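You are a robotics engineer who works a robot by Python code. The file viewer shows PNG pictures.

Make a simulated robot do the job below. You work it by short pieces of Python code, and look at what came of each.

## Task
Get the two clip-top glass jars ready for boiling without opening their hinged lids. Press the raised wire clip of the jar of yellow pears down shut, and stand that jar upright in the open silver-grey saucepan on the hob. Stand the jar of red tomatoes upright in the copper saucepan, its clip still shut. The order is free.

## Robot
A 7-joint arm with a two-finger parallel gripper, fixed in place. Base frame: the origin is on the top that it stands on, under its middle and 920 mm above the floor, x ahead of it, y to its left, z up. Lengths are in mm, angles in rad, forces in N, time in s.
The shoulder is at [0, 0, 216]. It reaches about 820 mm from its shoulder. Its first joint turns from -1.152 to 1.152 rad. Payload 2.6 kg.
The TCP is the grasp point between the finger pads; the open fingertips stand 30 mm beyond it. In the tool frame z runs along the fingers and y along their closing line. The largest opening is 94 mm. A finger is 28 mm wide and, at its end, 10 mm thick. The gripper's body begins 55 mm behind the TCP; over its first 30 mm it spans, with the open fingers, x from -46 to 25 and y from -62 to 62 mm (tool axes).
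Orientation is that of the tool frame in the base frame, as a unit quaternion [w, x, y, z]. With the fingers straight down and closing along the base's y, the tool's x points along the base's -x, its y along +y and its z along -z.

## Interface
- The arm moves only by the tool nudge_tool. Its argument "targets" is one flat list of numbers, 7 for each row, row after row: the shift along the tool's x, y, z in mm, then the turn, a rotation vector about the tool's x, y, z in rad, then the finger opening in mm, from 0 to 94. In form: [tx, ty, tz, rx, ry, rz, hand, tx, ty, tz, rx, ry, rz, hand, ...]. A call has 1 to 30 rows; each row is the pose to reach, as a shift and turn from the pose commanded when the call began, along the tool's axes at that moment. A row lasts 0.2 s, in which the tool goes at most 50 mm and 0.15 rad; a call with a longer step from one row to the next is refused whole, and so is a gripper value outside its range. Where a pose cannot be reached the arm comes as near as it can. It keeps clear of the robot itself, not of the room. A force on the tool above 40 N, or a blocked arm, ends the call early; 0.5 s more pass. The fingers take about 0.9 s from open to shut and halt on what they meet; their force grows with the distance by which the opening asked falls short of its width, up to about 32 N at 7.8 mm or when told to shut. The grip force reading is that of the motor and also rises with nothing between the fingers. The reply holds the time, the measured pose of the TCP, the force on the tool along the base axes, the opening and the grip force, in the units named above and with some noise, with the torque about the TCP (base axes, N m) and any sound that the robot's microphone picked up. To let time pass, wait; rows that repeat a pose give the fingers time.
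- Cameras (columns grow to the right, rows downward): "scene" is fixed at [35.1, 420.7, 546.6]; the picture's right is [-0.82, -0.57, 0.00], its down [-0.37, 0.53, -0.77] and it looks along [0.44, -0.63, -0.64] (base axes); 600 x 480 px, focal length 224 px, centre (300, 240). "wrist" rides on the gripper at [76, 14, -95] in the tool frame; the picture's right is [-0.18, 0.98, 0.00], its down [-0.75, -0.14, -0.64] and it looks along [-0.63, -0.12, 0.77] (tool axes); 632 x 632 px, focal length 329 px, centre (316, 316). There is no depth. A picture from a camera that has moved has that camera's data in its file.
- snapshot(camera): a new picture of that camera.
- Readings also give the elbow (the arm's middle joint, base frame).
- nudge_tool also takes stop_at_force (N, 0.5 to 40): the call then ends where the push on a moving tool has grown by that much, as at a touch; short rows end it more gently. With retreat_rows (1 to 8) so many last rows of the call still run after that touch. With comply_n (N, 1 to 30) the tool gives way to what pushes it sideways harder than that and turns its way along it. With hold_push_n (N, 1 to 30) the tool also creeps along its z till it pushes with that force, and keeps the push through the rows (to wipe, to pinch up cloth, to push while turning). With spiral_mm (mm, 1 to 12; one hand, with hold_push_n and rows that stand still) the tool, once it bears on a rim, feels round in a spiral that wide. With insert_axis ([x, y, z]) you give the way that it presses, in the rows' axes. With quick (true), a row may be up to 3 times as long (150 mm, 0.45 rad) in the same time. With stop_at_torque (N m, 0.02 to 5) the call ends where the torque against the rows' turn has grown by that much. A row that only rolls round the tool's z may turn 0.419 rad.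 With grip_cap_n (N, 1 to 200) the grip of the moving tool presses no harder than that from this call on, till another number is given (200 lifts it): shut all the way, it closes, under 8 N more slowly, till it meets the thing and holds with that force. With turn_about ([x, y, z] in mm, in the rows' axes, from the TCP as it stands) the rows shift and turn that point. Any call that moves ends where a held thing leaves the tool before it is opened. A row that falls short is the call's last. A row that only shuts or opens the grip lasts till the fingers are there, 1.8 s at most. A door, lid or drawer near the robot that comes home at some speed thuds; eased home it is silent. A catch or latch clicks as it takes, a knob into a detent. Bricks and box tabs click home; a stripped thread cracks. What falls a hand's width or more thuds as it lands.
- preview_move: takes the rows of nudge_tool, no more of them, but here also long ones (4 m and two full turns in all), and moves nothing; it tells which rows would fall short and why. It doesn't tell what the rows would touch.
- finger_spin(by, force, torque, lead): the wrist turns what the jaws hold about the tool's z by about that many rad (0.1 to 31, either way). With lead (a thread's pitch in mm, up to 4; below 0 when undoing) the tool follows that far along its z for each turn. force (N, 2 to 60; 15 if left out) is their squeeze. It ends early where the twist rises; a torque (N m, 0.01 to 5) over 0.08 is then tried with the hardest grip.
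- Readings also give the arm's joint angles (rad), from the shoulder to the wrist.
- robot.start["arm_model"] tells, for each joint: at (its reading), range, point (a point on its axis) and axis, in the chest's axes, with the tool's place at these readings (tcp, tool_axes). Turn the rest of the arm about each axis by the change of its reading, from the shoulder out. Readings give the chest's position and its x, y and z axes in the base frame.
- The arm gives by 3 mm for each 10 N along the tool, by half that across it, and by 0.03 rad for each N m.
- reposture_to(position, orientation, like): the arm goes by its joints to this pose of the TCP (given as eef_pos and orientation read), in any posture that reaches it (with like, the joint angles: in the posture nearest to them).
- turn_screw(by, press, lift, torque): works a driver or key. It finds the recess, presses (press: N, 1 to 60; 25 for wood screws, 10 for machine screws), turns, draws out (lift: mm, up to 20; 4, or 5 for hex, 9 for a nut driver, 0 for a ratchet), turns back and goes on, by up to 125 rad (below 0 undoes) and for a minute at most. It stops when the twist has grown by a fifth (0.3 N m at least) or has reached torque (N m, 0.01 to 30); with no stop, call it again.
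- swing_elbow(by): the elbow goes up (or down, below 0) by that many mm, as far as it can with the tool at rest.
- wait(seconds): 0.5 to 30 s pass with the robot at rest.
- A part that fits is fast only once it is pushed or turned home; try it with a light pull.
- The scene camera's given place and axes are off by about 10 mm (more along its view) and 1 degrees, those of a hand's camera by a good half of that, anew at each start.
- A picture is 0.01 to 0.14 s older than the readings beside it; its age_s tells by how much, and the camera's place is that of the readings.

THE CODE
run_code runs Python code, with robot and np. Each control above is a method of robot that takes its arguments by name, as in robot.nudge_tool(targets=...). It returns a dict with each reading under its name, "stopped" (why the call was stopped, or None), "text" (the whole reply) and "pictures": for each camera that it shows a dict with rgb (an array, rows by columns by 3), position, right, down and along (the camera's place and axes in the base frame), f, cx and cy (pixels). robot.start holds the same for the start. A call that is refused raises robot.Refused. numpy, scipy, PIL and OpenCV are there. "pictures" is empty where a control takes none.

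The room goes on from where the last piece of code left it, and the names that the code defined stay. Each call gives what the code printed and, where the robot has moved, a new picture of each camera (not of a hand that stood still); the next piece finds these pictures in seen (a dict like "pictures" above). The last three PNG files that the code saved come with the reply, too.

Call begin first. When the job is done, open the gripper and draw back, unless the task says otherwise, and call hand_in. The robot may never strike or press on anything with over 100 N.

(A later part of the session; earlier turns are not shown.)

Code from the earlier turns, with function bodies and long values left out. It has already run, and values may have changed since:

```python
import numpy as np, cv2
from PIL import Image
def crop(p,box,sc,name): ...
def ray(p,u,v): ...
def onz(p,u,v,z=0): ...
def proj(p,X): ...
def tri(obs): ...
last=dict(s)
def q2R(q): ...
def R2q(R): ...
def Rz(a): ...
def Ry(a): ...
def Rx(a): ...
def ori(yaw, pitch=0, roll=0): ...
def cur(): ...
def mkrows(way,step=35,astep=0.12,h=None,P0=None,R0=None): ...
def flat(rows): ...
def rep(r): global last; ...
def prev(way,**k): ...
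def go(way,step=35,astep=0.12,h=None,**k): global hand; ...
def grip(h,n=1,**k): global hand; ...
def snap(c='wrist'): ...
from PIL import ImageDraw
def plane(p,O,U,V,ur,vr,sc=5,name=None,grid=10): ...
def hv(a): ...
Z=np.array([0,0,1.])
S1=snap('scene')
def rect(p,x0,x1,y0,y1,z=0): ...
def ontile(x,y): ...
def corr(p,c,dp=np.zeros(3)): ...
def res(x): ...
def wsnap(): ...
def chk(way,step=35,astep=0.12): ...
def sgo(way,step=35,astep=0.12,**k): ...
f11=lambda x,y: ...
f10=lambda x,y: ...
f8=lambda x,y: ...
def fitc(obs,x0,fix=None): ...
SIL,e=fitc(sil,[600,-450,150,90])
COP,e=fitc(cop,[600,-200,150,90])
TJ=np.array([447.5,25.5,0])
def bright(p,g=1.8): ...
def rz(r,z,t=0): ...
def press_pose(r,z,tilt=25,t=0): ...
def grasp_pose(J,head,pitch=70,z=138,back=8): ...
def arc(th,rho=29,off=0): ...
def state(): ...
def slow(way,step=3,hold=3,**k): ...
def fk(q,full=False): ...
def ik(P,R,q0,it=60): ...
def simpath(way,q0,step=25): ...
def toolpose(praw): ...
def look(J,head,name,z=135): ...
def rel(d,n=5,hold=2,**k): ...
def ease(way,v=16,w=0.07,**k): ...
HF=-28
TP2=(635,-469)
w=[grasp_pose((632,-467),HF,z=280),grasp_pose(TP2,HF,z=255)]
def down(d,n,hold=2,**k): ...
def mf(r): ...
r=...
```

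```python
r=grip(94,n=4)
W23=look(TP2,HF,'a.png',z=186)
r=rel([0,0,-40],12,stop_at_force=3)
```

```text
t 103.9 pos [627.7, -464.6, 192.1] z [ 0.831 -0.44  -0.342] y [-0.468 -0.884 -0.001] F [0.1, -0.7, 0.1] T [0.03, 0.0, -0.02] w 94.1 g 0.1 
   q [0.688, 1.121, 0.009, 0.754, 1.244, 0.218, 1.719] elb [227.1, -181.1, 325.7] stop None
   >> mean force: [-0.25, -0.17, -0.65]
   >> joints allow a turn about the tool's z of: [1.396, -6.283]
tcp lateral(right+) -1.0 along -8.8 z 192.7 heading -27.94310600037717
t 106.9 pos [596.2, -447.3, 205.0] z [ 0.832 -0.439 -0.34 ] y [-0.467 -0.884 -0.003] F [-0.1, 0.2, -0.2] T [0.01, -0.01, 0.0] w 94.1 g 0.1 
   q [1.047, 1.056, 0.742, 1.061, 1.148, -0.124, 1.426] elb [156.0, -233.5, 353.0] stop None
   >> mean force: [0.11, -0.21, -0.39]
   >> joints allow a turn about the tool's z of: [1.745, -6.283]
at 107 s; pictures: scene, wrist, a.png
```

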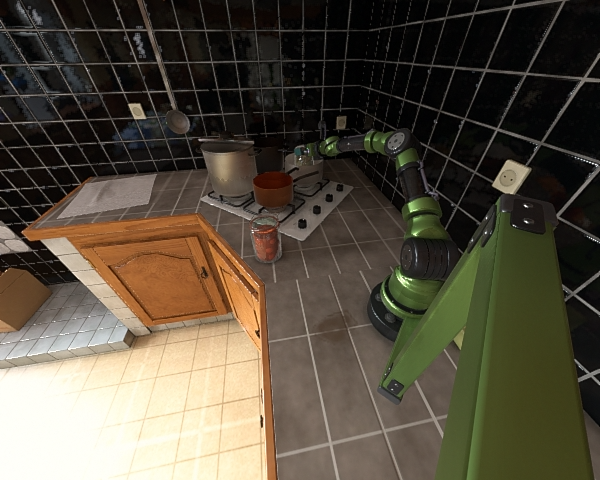

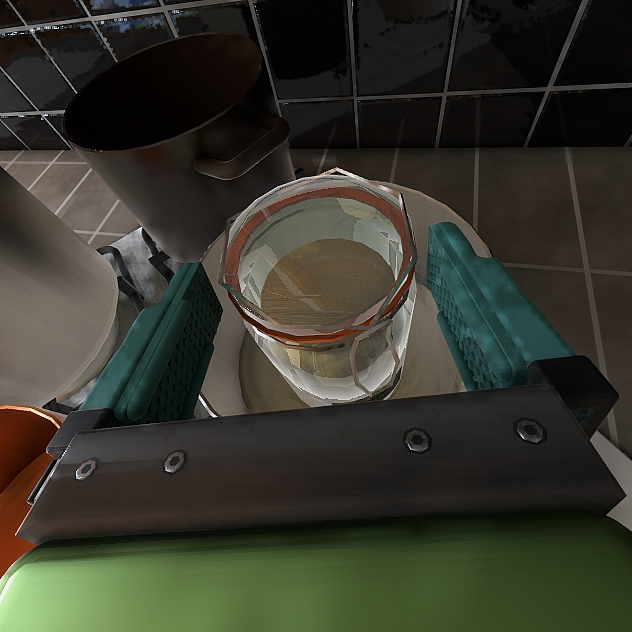

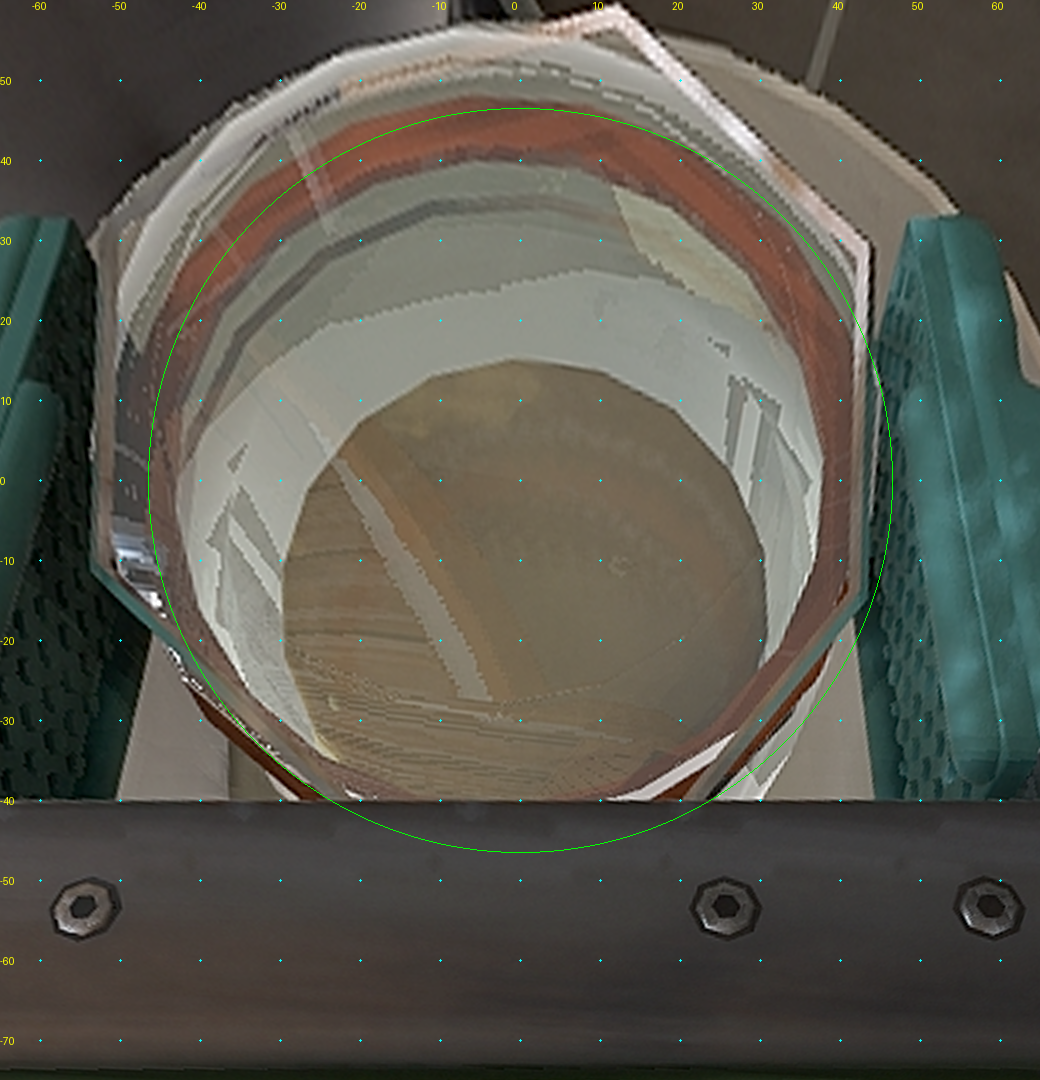

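```python
HT=-71;HC=-35;TC=(632,-209)
gt=grasp_pose(TJ,HT);pret=(gt[0]-gt[1][:,2]*110,gt[1])
back=[((560,-428,250),ori(HF+180,-70)),((520,-380,310),ori(-35+180,-65))]
over=[((480,-200,330),ori(-50+180,-65)),((440,0,300),ori(-65+180,-68)),(pret[0]+Z*50,gt[1]),pret]
carry=[gt,grasp_pose(TJ,HT,z=260),grasp_pose((500,-40),-62,z=330),grasp_pose(TC,HC,z=335),grasp_pose(TC,HC,z=192)]
simpath(back+over+carry,last['joint angles'])
prev(back+over+carry,step=90,astep=0.4)
r=ease(back,v=14,w=0.05)
W24=wsnap()
Image.fromarray(W24['rgb']).crop((170,170,470,420)).resize((1200,1000),Image.LANCZOS).save('a.png')
```

```text
[ 560. -428.  250.] q [ 1.12  0.85  0.73  1.28  0.98 -0.12  1.7 ] err 0.033 dq 0.22 elb [ 125. -214.  405.] wr [ 398. -335.  318.]
[ 520. -380.  310.] q [ 0.4   0.48 -0.33  1.48  1.15  0.18  2.01] err 0.000 dq 0.49 elb [150. -74. 478.] wr [ 371. -276.  394.]
[ 480. -200.  330.] q [-0.95  0.87 -1.71  1.85  0.88  0.42  2.9 ] err 0.000 dq 0.29 elb [159. 174. 420.] wr [363. -61. 415.]
[440.   0. 300.] q [-1.    1.9  -2.46  1.8   0.74  1.68  3.  ] err 0.000 dq 0.19 elb [178. 242. 135.] wr [362. 168. 375.]
[411. 130. 228.] q [-1.09  2.06 -2.57  1.6   0.39  2.21  3.  ] err 0.113 dq 0.12 elb [145. 246.  91.] wr [359. 292. 312.]
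[411. 130. 178.] q [-1.1   2.06 -2.57  1.65  0.46  2.24  3.  ] err 0.225 dq 0.03 elb [143. 247.  91.] wr [351. 282. 320.]
[445.  33. 141.] q [-0.99  2.06 -2.5   1.84  0.81  1.93  3.  ] err 0.380 dq 0.11 elb [170. 228.  90.] wr [360. 181. 332.]
[445.  33. 263.] q [-0.91  2.06 -2.57  1.69  0.63  1.95  3.  ] err 0.312 dq 0.07 elb [187. 215.  91.] wr [390. 200. 326.]
[496. -33. 333.] q [-0.76  1.85 -2.56  1.62  0.92  1.68  2.96] err 0.066 dq 0.08 elb [231. 199. 154.] wr [408. 133. 401.]
[ 626. -205.  338.] q [-0.3   1.66 -2.34  1.36  1.83  1.3   2.54] err 0.000 dq 0.12 elb [302.  74. 209.] wr [472. -97. 406.]
[ 626. -205.  195.] q [-0.39  1.98 -2.22  1.54  2.07  1.11  2.59] err 0.000 dq 0.07 elb [277.  90. 107.] wr [472. -97. 263.]
would fall short: row 9, 10, 11, 12, 13, 14, 15, 16 (row 9: joint 2, 3, 7 at its end (1 is at the shoulder); short by 20.0 mm and 0.017 rad; another posture of the arm reaches the last pose)
t 110.2 pos [519.9, -380.0, 310.2] z [ 0.74  -0.526 -0.419] y [-0.577 -0.816  0.004] F [-0.5, -1.0, 0.0] T [-0.01, 0.01, -0.01] w 94.1 g 0.0 
   q [0.471, 0.471, -0.232, 1.482, 1.037, 0.129, 2.108] elb [145.0, -83.1, 478.5] stop None
   >> joints allow a turn about the tool's z of: [1.047, -6.283]
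at 110 s; pictures: scene, wrist, a.png
```

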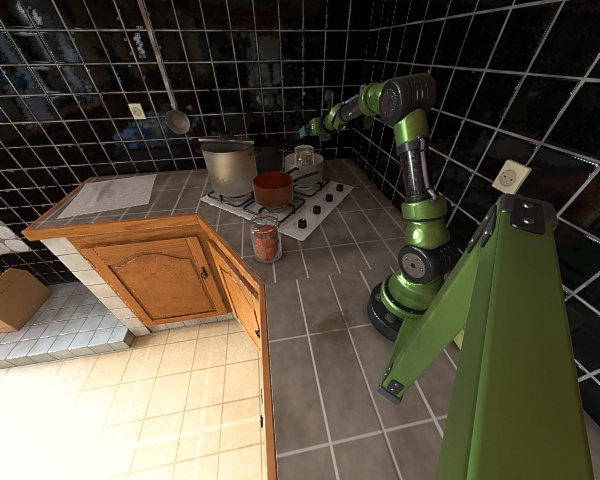

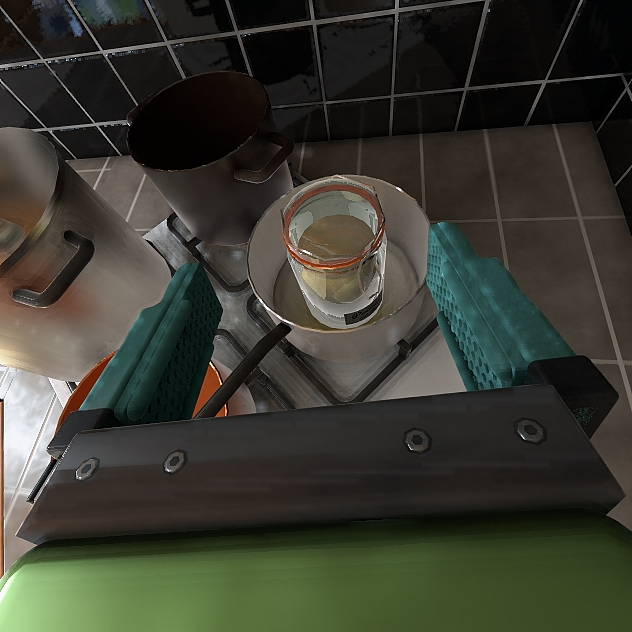

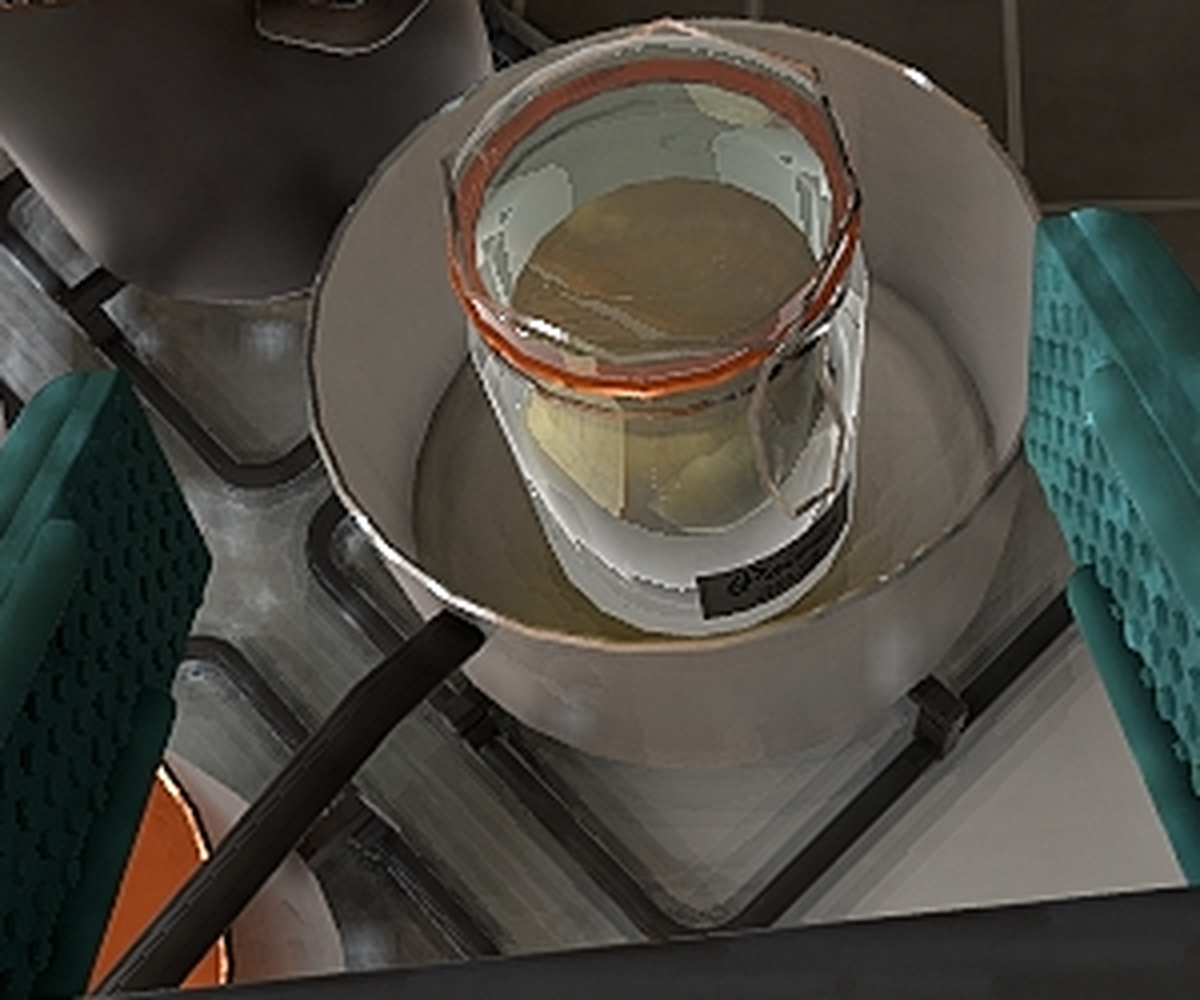

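```python
for seed in ([-0.4,0.5,0,1.8,-2.0,1.5,-1.5],[-0.4,0.5,0,1.8,2.0,-1.5,1.5]):
    q,e=ik(*pret,seed,200);print('SEED',q,e)
    simpath(carry,q)
print('left')
g2=grasp_pose(TJ,64);q,e=ik(g2[0]-g2[1][:,2]*110,g2[1],[0.7,0.3,0,2,1,1.5,0.6],200);print(q,e)
simpath([g2,grasp_pose(TJ,64,z=260),grasp_pose((520,-60),30,z=330),grasp_pose(TC,-20,z=335),grasp_pose(TC,-20,z=192)],q)
```

```text
SEED [-0.657  0.696  0.088  1.622 -1.758  2.007 -1.394] 6.220627501796608e-07
[445.  33. 141.] q [-0.43  0.71  0.09  1.76 -1.79  1.74 -1.19] err 0.000 dq 0.07 elb [201.  96. 433.] wr [384. 210. 209.]
[445.  33. 263.] q [-0.47  0.47  0.03  1.69 -1.78  1.85 -1.54] err 0.000 dq 0.09 elb [146.  76. 480.] wr [384. 210. 331.]
[496. -33. 333.] q [-0.3   0.35  0.02  1.62 -1.76  1.53 -1.68] err 0.000 dq 0.08 elb [127.  40. 497.] wr [408. 133. 401.]
[ 626. -205.  338.] q [ 0.25  0.52  0.07  1.36 -1.54  0.48 -1.74] err 0.000 dq 0.14 elb [173. -42. 472.] wr [472. -97. 406.]
[ 626. -205.  195.] q [ 0.19  0.7  -0.01  1.54 -2.34  0.55 -0.87] err 0.000 dq 0.21 elb [217. -43. 434.] wr [472. -97. 263.]
SEED [-0.863  0.703 -0.195  1.622  2.758 -1.846  2.929] 6.761015393743345e-05
[445.  33. 141.] q [-0.67  0.72 -0.21  1.76  2.47 -1.55  2.88] err 0.000 dq 0.08 elb [180. 134. 432.] wr [384. 210. 209.]
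[445.  33. 263.] q [-0.67  0.48 -0.22  1.69  2.56 -1.73  2.68] err 0.000 dq 0.07 elb [134.  99. 479.] wr [384. 210. 331.]
[496. -33. 333.] q [-0.48  0.36 -0.21  1.62  2.31 -1.46  2.31] err 0.000 dq 0.10 elb [122.  57. 497.] wr [408. 133. 401.]
[ 626. -205.  338.] q [ 0.09  0.52 -0.16  1.36  1.96 -0.39  1.58] err 0.000 dq 0.15 elb [177. -21. 471.] wr [472. -97. 406.]
[ 626. -205.  195.] q [ 0.02  0.72 -0.26  1.54  1.03 -0.44  2.68] err 0.000 dq 0.29 elb [224. -12. 432.] wr [472. -97. 263.]
left
[0.727 0.533 0.087 1.924 0.666 1.666 0.189] 0.00020023903760246908
[444.  19. 141.] q [0.51 0.61 0.14 1.96 0.98 1.4  0.22] err 0.000 dq 0.08 elb [177. -95. 454.] wr [ 362. -150.  209.]
[444.  19. 263.] q [0.5  0.34 0.13 1.89 0.85 1.52 0.52] err 0.000 dq 0.08 elb [116. -59. 499.] wr [ 362. -150.  331.]
[513. -64. 333.] q [0.43 0.22 0.01 1.81 1.21 1.02 0.99] err 0.000 dq 0.09 elb [ 85. -39. 513.] wr [ 351. -158.  401.]
[ 625. -206.  338.] q [ 0.43  0.48  0.17  1.42  1.81 -0.11  1.34] err 0.000 dq 0.22 elb [155. -65. 478.] wr [ 448. -142.  406.]
[ 625. -206.  195.] q [-0.27  0.87 -0.87  1.6   2.48  0.53  0.93] err 0.000 dq 0.65 elb [244.  47. 403.] wr [ 448. -142.  263.]
at 110 s; pictures: none, as the robot has not moved
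```

```python
wa=[((450,-300,340),ori(155,-45)),((390,-170,340),ori(175,-10))]
wb=[((380,-100,330),ori(-100,0)),((380,-50,330),ori(-20,0))]
wc=[((390,30,320),ori(50,0)),((400,90,300),ori(109,-20))]
wd=[(pret[0]+Z*60,ori(109,-55)),pret]
simpath(wa+wb+wc+wd+carry,last['joint angles'])
prev(wa+wb+wc+wd,step=150,astep=0.6)
```

```text
[ 450. -300.  340.] q [ 0.04  0.27 -0.74  1.55  0.38  0.79  2.36] err 0.000 dq 0.27 elb [101. -23. 510.] wr [ 322. -240.  481.]
[ 390. -170.  340.] q [-0.14  0.22 -0.71  1.42 -0.29  1.68  2.15] err 0.000 dq 0.11 elb [ 90.  -6. 514.] wr [ 355. -167.  537.]
[ 380. -100.  330.] q [-0.13  0.19 -0.47  1.44 -0.5   1.85  0.83] err 0.000 dq 0.08 elb [ 85.  -1. 515.] wr [ 380. -100.  530.]
[380. -50. 330.] q [-0.12  0.15 -0.29  1.48 -0.54  1.84 -0.4 ] err 0.000 dq 0.07 elb [ 73.   1. 518.] wr [380. -50. 530.]
[390.  30. 320.] q [-0.17  0.17 -0.11  1.48 -0.54  1.8  -1.37] err 0.000 dq 0.07 elb [ 79.  11. 517.] wr [390.  30. 520.]
[400.  90. 300.] q [-0.35  0.23  0.05  1.51 -0.89  1.73 -1.98] err 0.000 dq 0.05 elb [ 92.  35. 511.] wr [378. 155. 488.]
[411. 130. 238.] q [-0.67  0.49  0.01  1.57 -1.48  1.87 -1.57] err 0.000 dq 0.09 elb [135. 106. 476.] wr [358. 285. 353.]
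[411. 130. 178.] q [-0.76  0.69 -0.05  1.62 -1.65  1.92 -1.38] err 0.000 dq 0.07 elb [160. 150. 436.] wr [350. 308. 247.]
[445.  33. 141.] q [-0.55  0.71 -0.06  1.76 -1.69  1.64 -1.18] err 0.000 dq 0.07 elb [191. 115. 434.] wr [384. 210. 209.]
[445.  33. 263.] q [-0.6   0.47 -0.13  1.69 -1.7   1.77 -1.53] err 0.000 dq 0.09 elb [138.  90. 480.] wr [384. 210. 331.]
[496. -33. 333.] q [-0.43  0.36 -0.15  1.62 -1.69  1.47 -1.68] err 0.000 dq 0.08 elb [123.  52. 497.] wr [408. 133. 401.]
[ 626. -205.  338.] q [ 0.14  0.52 -0.09  1.36 -1.44  0.42 -1.75] err 0.000 dq 0.14 elb [175. -28. 472.] wr [472. -97. 406.]
[ 626. -205.  195.] q [ 0.08  0.71 -0.17  1.54 -2.33  0.48 -0.75] err 0.000 dq 0.26 elb [222. -23. 433.] wr [472. -97. 263.]
would fall short: row 9, 10, 11, 12, 13, 17 (row 9: joint 3, 7 at its end (1 is at the shoulder); short by 7.0 mm and 1.798 rad; another posture of the arm reaches the last pose)
at 110 s; pictures: scene, wrist
```

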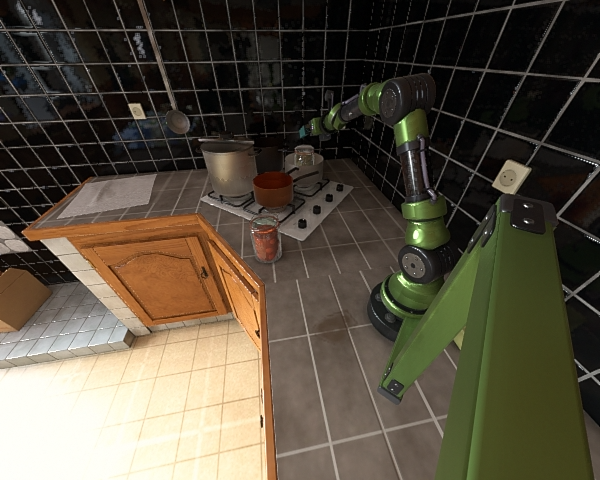

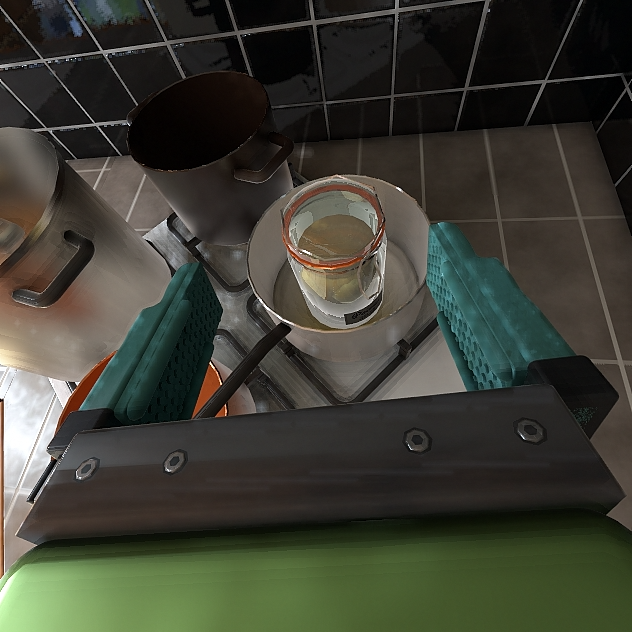

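```python
wa=[((470,-340,335),ori(155,-48)),((390,-170,340),ori(178,-10))]
r=ease(wa,v=25,w=0.07)
r=ease(wb,v=25,w=0.125)
r=ease(wc,v=25,w=0.12)
```

```text
t 114.7 pos [389.1, -168.4, 340.4] z [ 0.169 -0.005 -0.986] y [-0.036 -0.999 -0.001] F [-0.3, -0.1, -0.3] T [-0.03, 0.01, 0.0] w 94.1 g 0.1 
   q [-0.038, 0.211, -0.583, 1.408, -0.314, 1.688, 2.121] elb [88.0, -14.7, 515.7] stop None
   >> joints allow a turn about the tool's z of: [0.873, -5.236]
t 120.4 pos [380.4, -50.9, 328.4] z [ 0.  0. -1.] y [0.339 0.941 0.   ] F [-0.1, 0.4, 0.1] T [-0.02, -0.03, 0.02] w 94.1 g 0.2 
   q [-0.026, 0.147, -0.183, 1.485, -0.548, 1.826, -0.386] elb [73.3, -1.7, 517.9] stop None
   >> joints allow a turn about the tool's z of: [3.491, -2.618]
t 125.5 pos [401.5, 89.2, 300.0] z [ 0.111 -0.322 -0.94 ] y [-0.946 -0.323 -0.001] F [0.3, 0.5, 0.7] T [0.01, -0.02, 0.01] w 94.1 g 0.0 
   q [-0.253, 0.236, 0.164, 1.501, -0.925, 1.742, -1.967] elb [96.4, 27.4, 515.0] stop None
   >> joints allow a turn about the tool's z of: [5.061, -1.047]
at 125 s; pictures: scene, wrist
```

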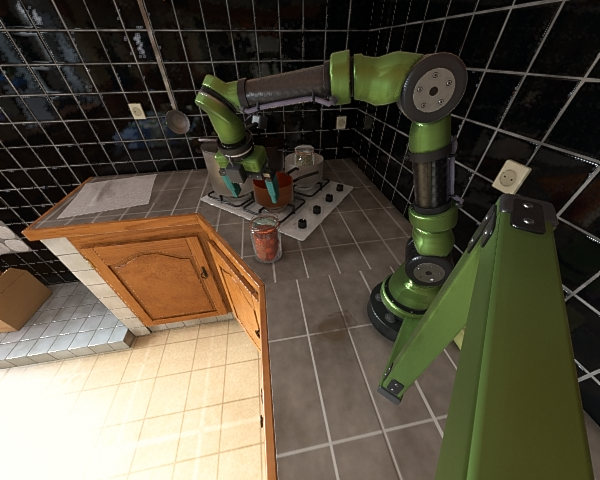

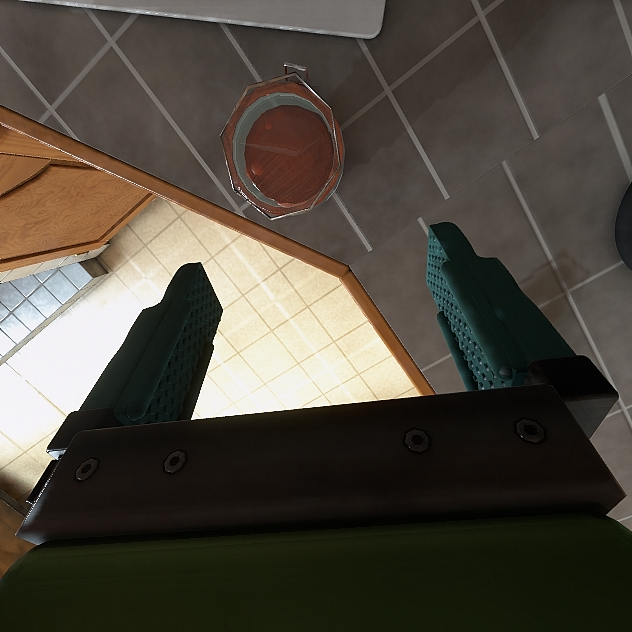

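```python
r=ease(wd,v=16,w=0.07)
W25=wsnap()
prev(carry,step=60,astep=0.3)
r=slow([(gt[0]-gt[1][:,2]*60,gt[1])],step=12)
W26=look(TJ,HT,'a.png')
```

```text
t 129.1 pos [409.6, 131.8, 179.6] z [ 0.305 -0.89  -0.34 ] y [-0.946 -0.325  0.001] F [0.5, -0.3, 0.3] T [0.0, -0.02, -0.01] w 94.1 g 0.1 
   q [-0.714, 0.696, 0.016, 1.618, -1.707, 1.977, -1.393] elb [164.9, 144.7, 436.1] stop None
   >> joints allow a turn about the tool's z of: [4.363, -1.571]
every row is in reach
t 130.8 pos [428.0, 85.7, 161.5] z [ 0.303 -0.89  -0.34 ] y [-0.946 -0.323  0.002] F [0.5, -0.1, -0.3] T [-0.01, -0.01, -0.01] w 94.1 g 0.0 
   q [-0.613, 0.696, 0.014, 1.691, -1.709, 1.836, -1.293] elb [180.1, 127.6, 435.8] stop None
   >> mean force: [-0.21, 0.19, -0.13]
   >> joints allow a turn about the tool's z of: [4.363, -1.571]
tcp lateral(right+) -1.7 along -63.9 z 161.7 heading -71.22945476447107
at 131 s; pictures: scene, wrist, a.png
```

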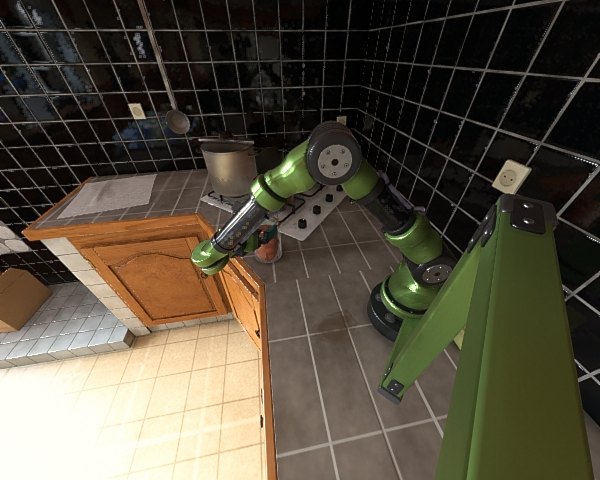

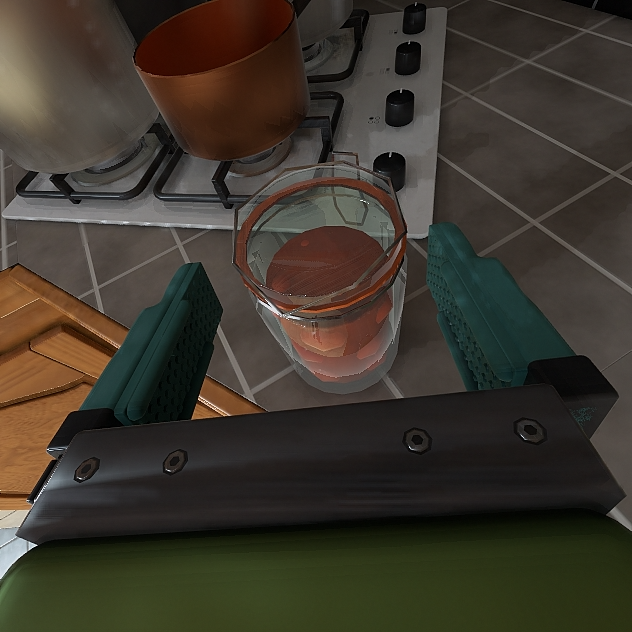

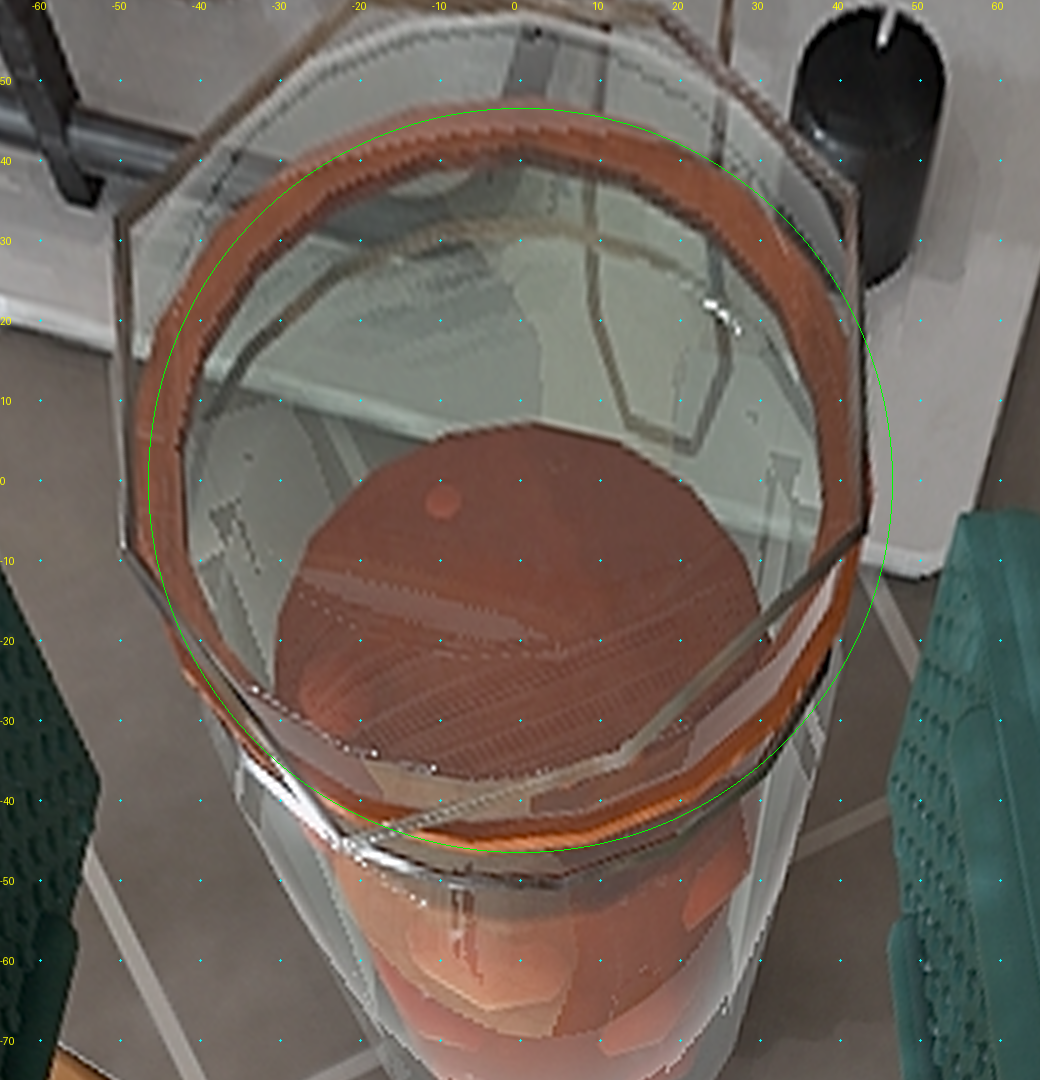

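```python
r=rel([0,0,23],6,stop_at_force=2.5)
W27=look(TJ,HT,'a.png')
```

```text
t 132.6 pos [434.8, 64.0, 151.7] z [ 0.305 -0.89  -0.34 ] y [-0.946 -0.325  0.001] F [-0.5, 0.0, -0.1] T [-0.01, -0.03, -0.02] w 94.1 g 0.1 
   q [-0.569, 0.7, 0.009, 1.724, -1.714, 1.775, -1.246] elb [186.4, 120.0, 436.0] stop None
   >> mean force: [0.0, -0.02, -0.47]
   >> joints allow a turn about the tool's z of: [4.712, -1.745]
tcp lateral(right+) -0.6 along -40.8 z 153.5 heading -71.3107689174502
at 133 s; pictures: scene, wrist, a.png
```

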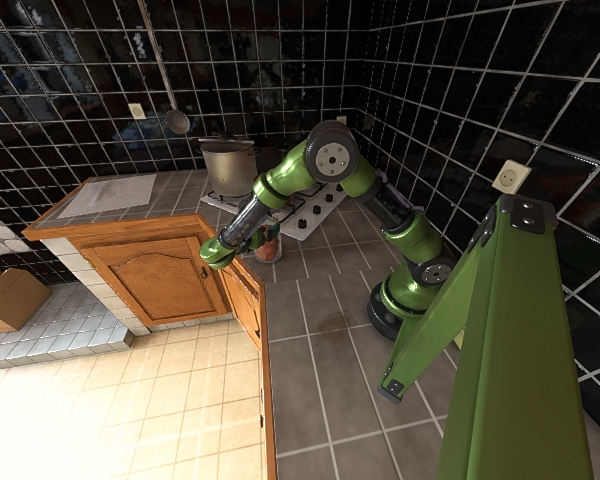

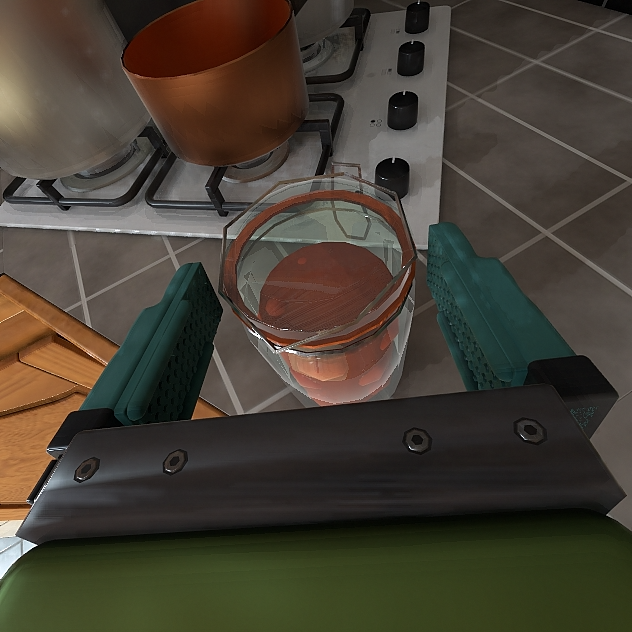

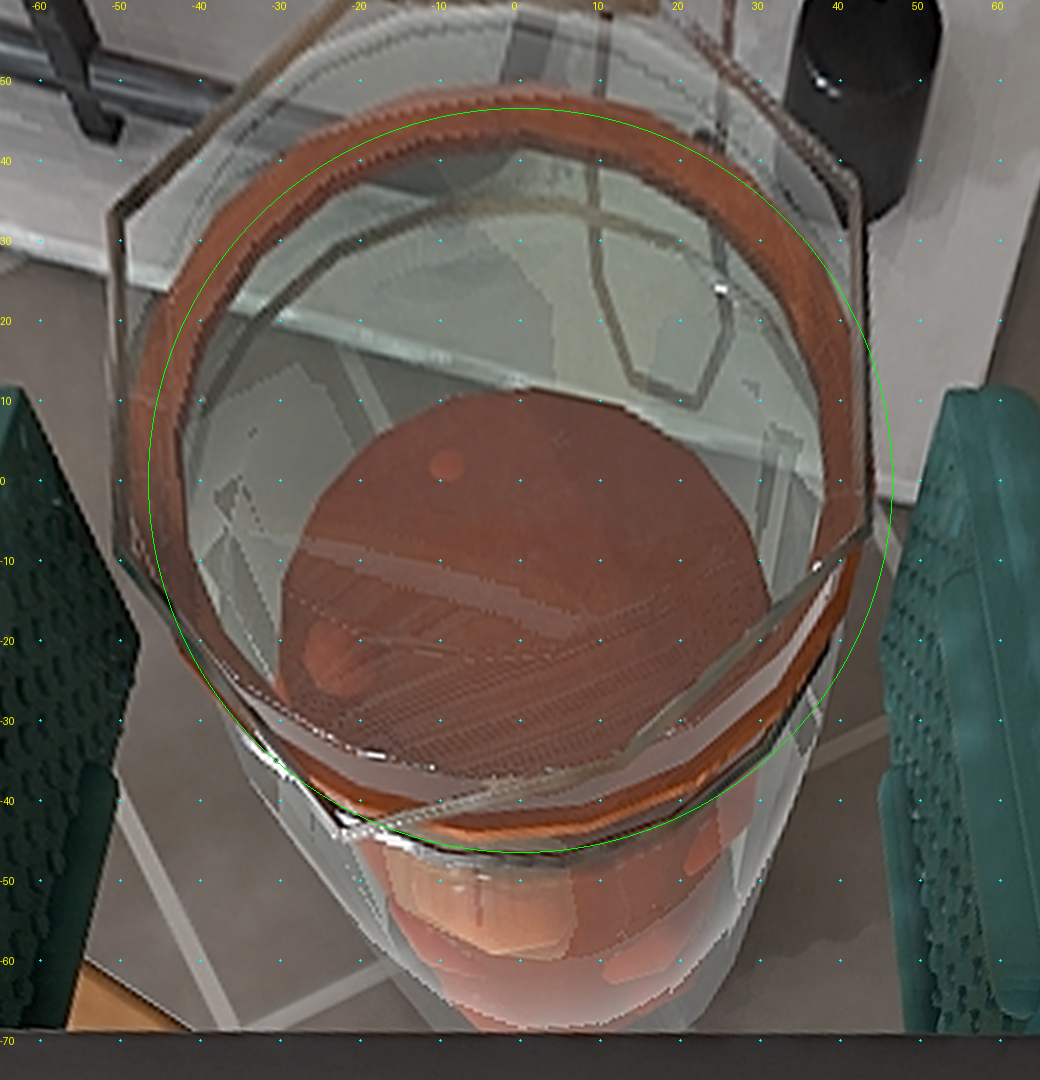

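```python
r=rel([0.3,-0.7,12],5,stop_at_force=2.5)
if not r['stopped']: r=rel([0.7,0,26],12,stop_at_force=2.5)
W28=look(TJ,HT,'a.png')
if not r['stopped']:
    grip(88);grip(0,n=3)
    rep(robot.wait(seconds=0.6))
    W29=wsnap()
```

```text
t 134.2 pos [438.4, 54.0, 149.4] z [ 0.305 -0.89  -0.34 ] y [-0.946 -0.325  0.001] F [1.1, 0.2, -0.2] T [0.06, -0.01, 0.03] w 94.1 g 0.1 
   q [-0.548, 0.702, 0.003, 1.731, -1.717, 1.745, -1.23] elb [187.5, 114.9, 434.4] stop None
   >> mean force: [0.17, -0.15, 0.5]
   >> joints allow a turn about the tool's z of: [4.712, -1.745]
t 137.2 pos [446.6, 31.7, 139.0] z [ 0.303 -0.89  -0.34 ] y [-0.946 -0.323  0.002] F [-0.8, 0.3, -0.3] T [0.0, -0.02, -0.03] w 94.1 g 0.2 
   q [-0.501, 0.714, -0.005, 1.754, -1.73, 1.681, -1.185] elb [198.0, 105.2, 430.9] stop None
   >> mean force: [-0.34, -0.15, 0.26]
   >> joints allow a turn about the tool's z of: [4.189, -1.745]
tcp lateral(right+) -0.2 along -5.1 z 139.8 heading -71.22110633994262
t 138.0 pos [446.3, 31.5, 139.1] z [ 0.31  -0.888 -0.34 ] y [-0.944 -0.331  0.002] F [-1.3, 1.2, 0.5] T [0.0, -0.01, 0.01] w 88.0 g 0.3 
   q [-0.501, 0.709, -0.005, 1.763, -1.733, 1.672, -1.18] elb [196.2, 109.1, 432.9] stop None
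   >> mean force: [-0.01, -0.14, -0.34]
   >> joints allow a turn about the tool's z of: [4.189, -1.745]
t 139.0 pos [446.1, 31.5, 139.1] z [ 0.31  -0.888 -0.339] y [-0.944 -0.329 -0.   ] F [-0.1, 0.0, -0.6] T [-0.06, 0.02, -0.05] w 86.9 g 31.5 
   q [-0.501, 0.709, -0.005, 1.763, -1.733, 1.674, -1.18] elb [196.2, 109.1, 432.9] stop None
   >> mean force: [-0.68, -0.18, 0.03]
   >> joints allow a turn about the tool's z of: [4.189, -1.745]
t 139.6 pos [446.1, 31.5, 139.1] z [ 0.31  -0.888 -0.339] y [-0.944 -0.329 -0.   ] F [-0.4, 0.4, 0.0] T [-0.01, 0.0, -0.02] w 86.9 g 31.8 
   q [-0.501, 0.709, -0.005, 1.763, -1.733, 1.674, -1.18] elb [196.2, 109.1, 432.9] stop None
   >> mean force: [0.08, -0.07, 0.18]
at 140 s; pictures: scene, wrist, a.png
```

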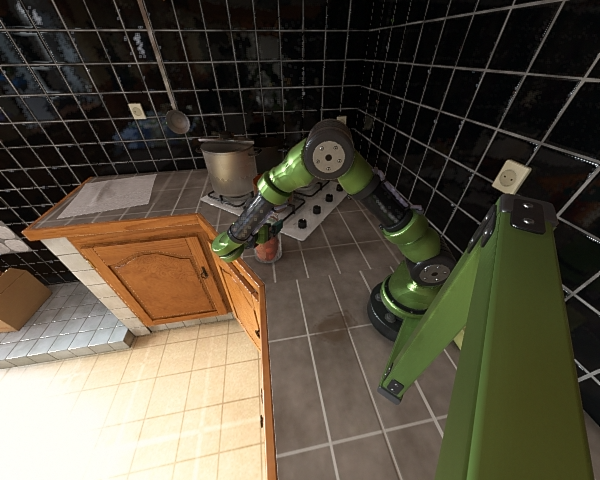

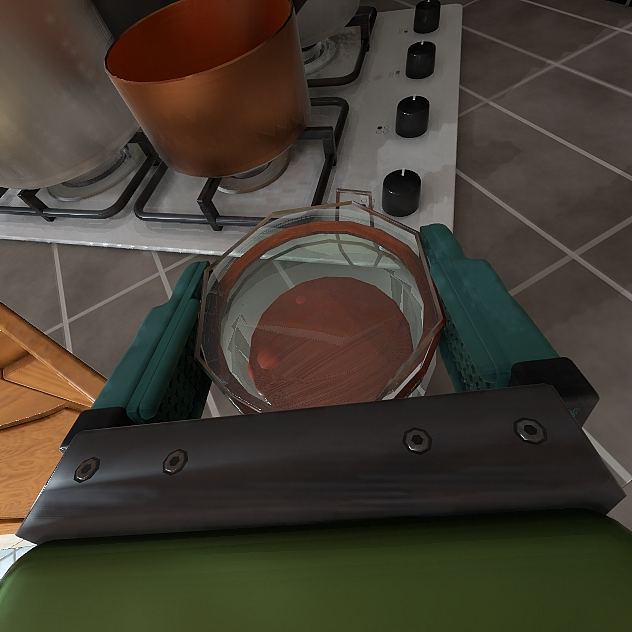

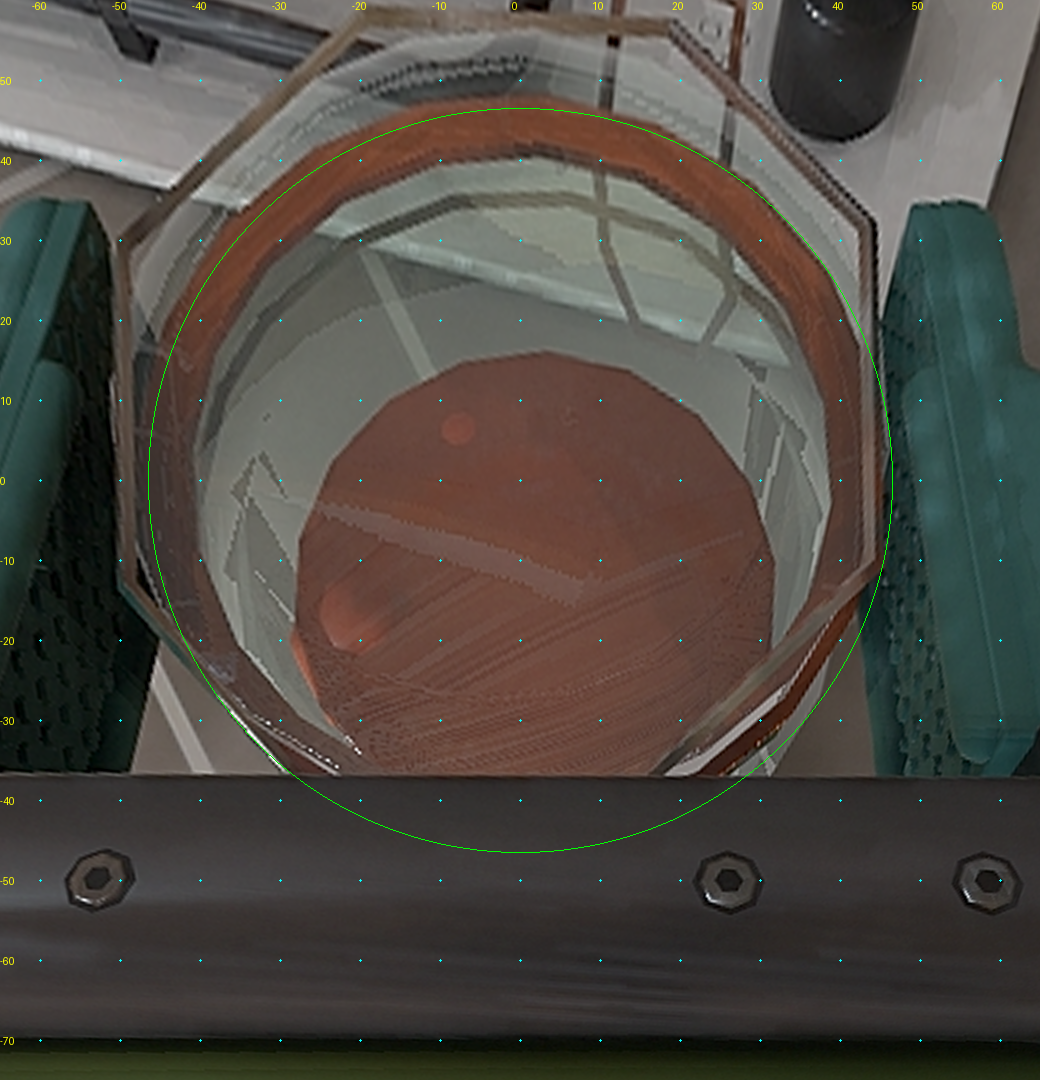

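```python
P,R=cur();Pg=P.copy()
r=slow([(P+Z*15,R)],step=2.5)
rep(robot.wait(seconds=1.5))
W30=wsnap()
Image.fromarray(np.hstack([W29['rgb'][170:430,170:470],W30['rgb'][170:430,170:470]])).resize((1500,650),Image.LANCZOS).save('a.png')
r=ease([grasp_pose((450,20),HT,z=230),grasp_pose((470,-10),-67,z=320)],v=12)
W31=wsnap()
def ring(c,z,r,n=48): 
    a=np.linspace(0,2*np.pi,n);return np.stack([c[0]+r*np.cos(a),c[1]+r*np.sin(a),0*a+z],1)
def over(p,lines,box,sc,name):
    im=Image.fromarray(bright(p,1.3)['rgb']).crop(box);im=im.resize((im.width*sc,im.height*sc),Image.LANCZOS);d=ImageDraw.Draw(im)
    for L in lines:
        for u,v in (proj(p,L)-box[:2])*sc: d.ellipse([u-1.5,v-1.5,u+1.5,v+1.5],fill=(0,255,0))
    im.save(name)
LINES=[ring(COP,COP[2],COP[3]),ring(SIL,SIL[2],SIL[3]),np.array([[570,-247.8,168.7],[614,-383,129.4],[489,-361,156.7]])]
over(W31,LINES,(30,0,430,300),3,'b.png')
```

```text
t 141.5 pos [446.5, 30.6, 156.4] z [ 0.311 -0.888 -0.339] y [-0.944 -0.331  0.001] F [-0.1, -0.5, -10.8] T [0.06, 0.03, 0.02] w 86.9 g 31.8 
   q [-0.508, 0.672, -0.014, 1.761, -1.726, 1.684, -1.222] elb [189.1, 102.9, 441.2] stop None
   >> mean force: [-0.15, 0.03, -10.63]
   >> joints allow a turn about the tool's z of: [4.712, -1.745]
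t 143.0 pos [446.6, 30.6, 156.4] z [ 0.311 -0.888 -0.339] y [-0.944 -0.331  0.001] F [-0.1, 0.3, -10.6] T [0.07, 0.01, 0.0] w 86.9 g 31.6 
   q [-0.508, 0.672, -0.012, 1.761, -1.726, 1.684, -1.222] elb [189.1, 102.9, 441.2] stop None
   >> mean force: [0.01, 0.13, -10.41]
t 146.9 pos [466.0, -3.7, 321.2] z [ 0.359 -0.867 -0.345] y [-0.924 -0.382 -0.   ] F [-0.4, -0.8, -10.9] T [0.06, 0.02, 0.0] w 86.9 g 31.7 
   q [-0.464, 0.367, -0.073, 1.639, -1.742, 1.7, -1.681] elb [122.9, 61.1, 497.6] stop None
   >> joints allow a turn about the tool's z of: [4.712, -1.222]
at 147 s; pictures: scene, wrist, a.png, b.png
```

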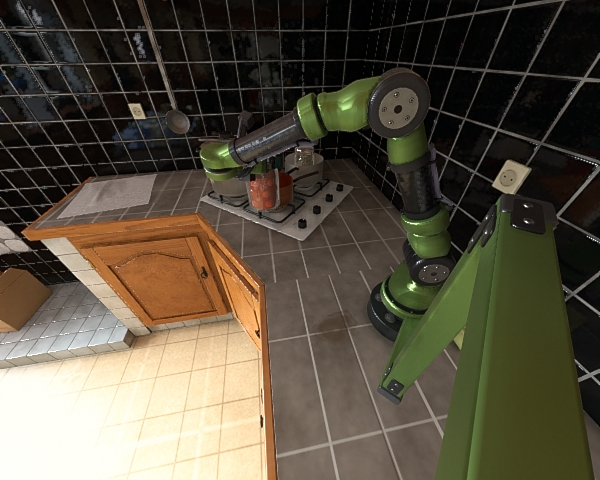

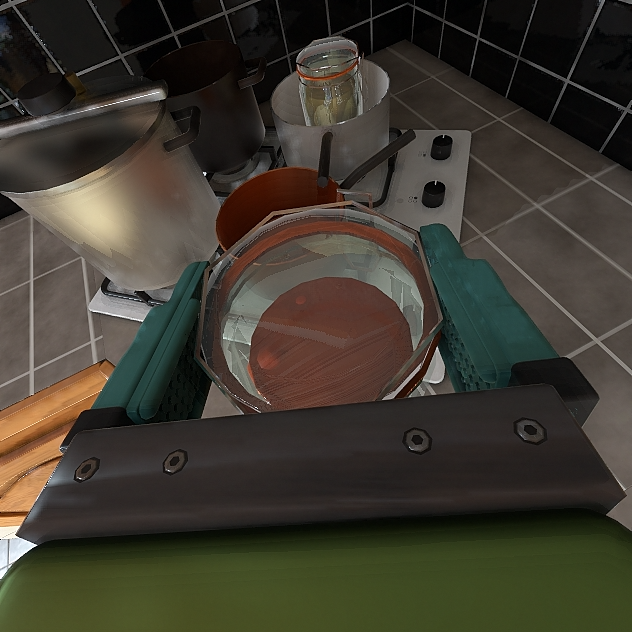

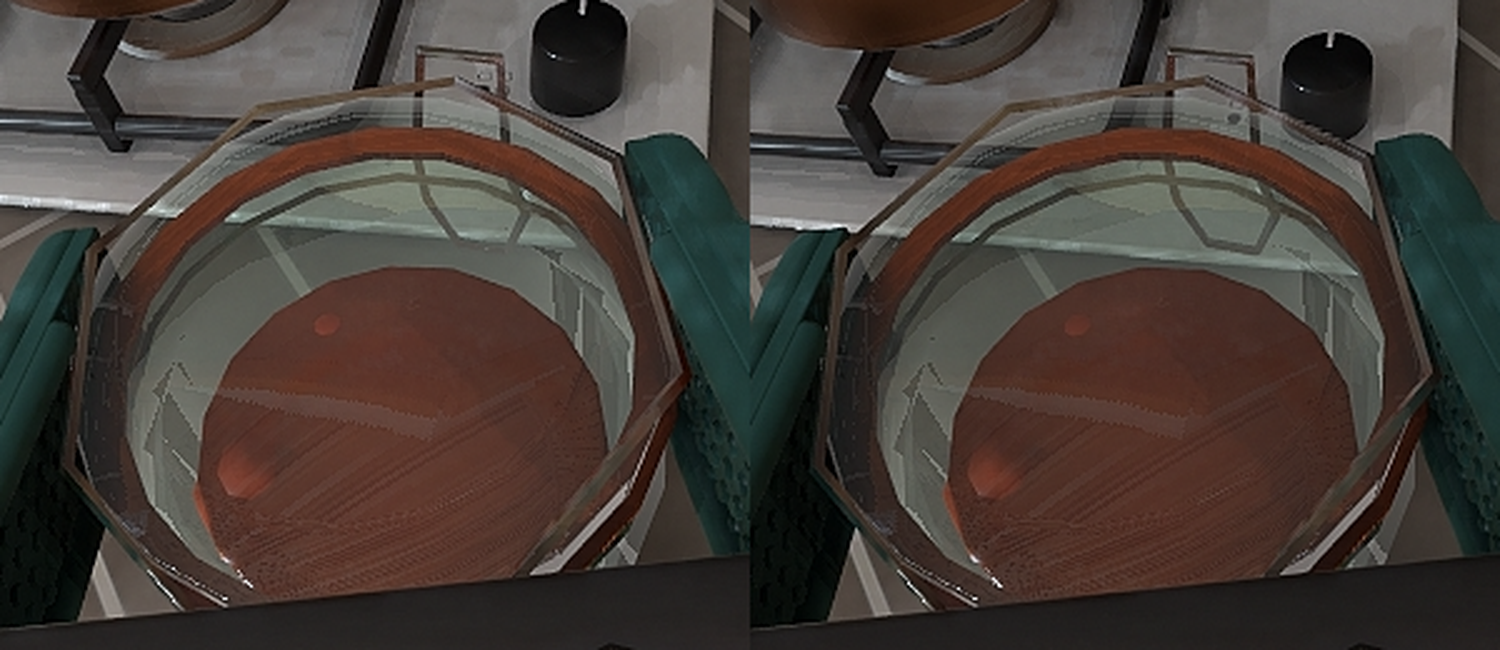

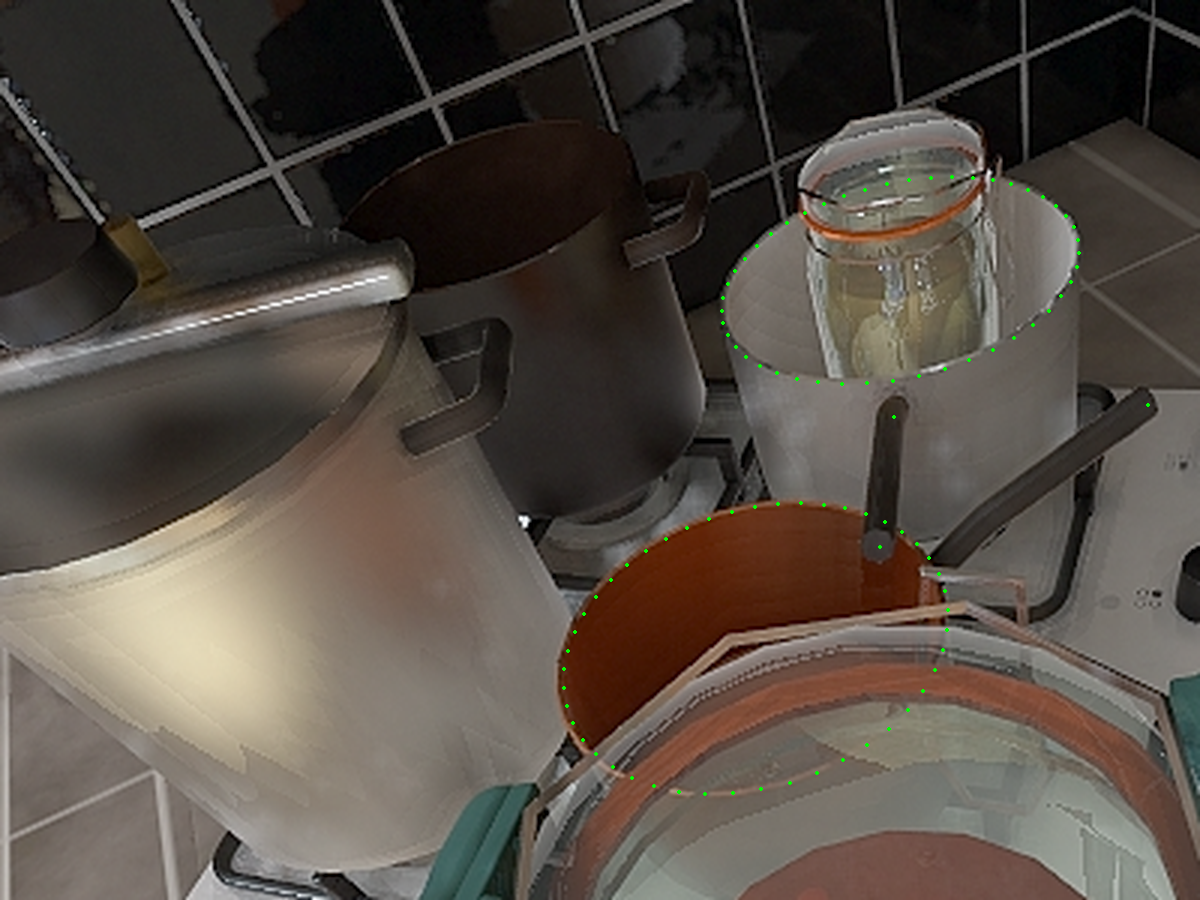

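```python
print('cooker handle',tri([(W31,30+490/3,410/3),(W24,42,301)]),tri([(W31,30+500/3,330/3),(W24,87,243)]))
print('bar end',tri([(W31,30+405/3,270/3),(S1,190+380/6,120+135/6)]))
rim=[(W31,30+x/3,y/3) for x,y in [(0,575),(120,555),(240,490),(330,420),(390,350),(402,310)]]+[(W24,*a) for a in [(10,128),(45,140),(56,180),(40,225),(5,270)]]
CK,e=fitc(rim,[860,-210,280,120]);print('cooker',CK,e)
HC=-35;TC=(632,-210)
g=grasp_pose(TC,HC,z=300)
for pt in ([14,70,30],[14,-70,30],[0,-75,-55],[100,14,-70]):
    X=g[0]+g[1]@np.array(pt);print(pt,X,np.linalg.norm(X[:2]-CK[:2])-CK[3])
print('jar',np.linalg.norm(np.array(TC)-CK[:2])-CK[3]-60)
```

```text
cooker handle (array([ 721.779, -242.623,  221.509]), [1.0, 1.0]) (array([ 747.475, -294.557,  221.501]), [1.7, 1.7])
bar end (array([ 748.215, -264.537,  259.839]), [0.7, 0.7])
cooker [ 853.399 -211.645  245.987  108.786] 5.726242634912836
[14, 70, 30] [ 612.707 -281.945  305.631] 141.96284228805834
[14, -70, 30] [ 693.007 -167.263  305.631] 57.633015537056934
[0, -75, -55] [ 626.524 -114.608  321.547] 137.97022999610294
[100, 14, -70] [ 591.946 -199.045  420.647] 152.97058751723776
jar 52.61924032418696
at 147 s; pictures: none, as the robot has not moved
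```

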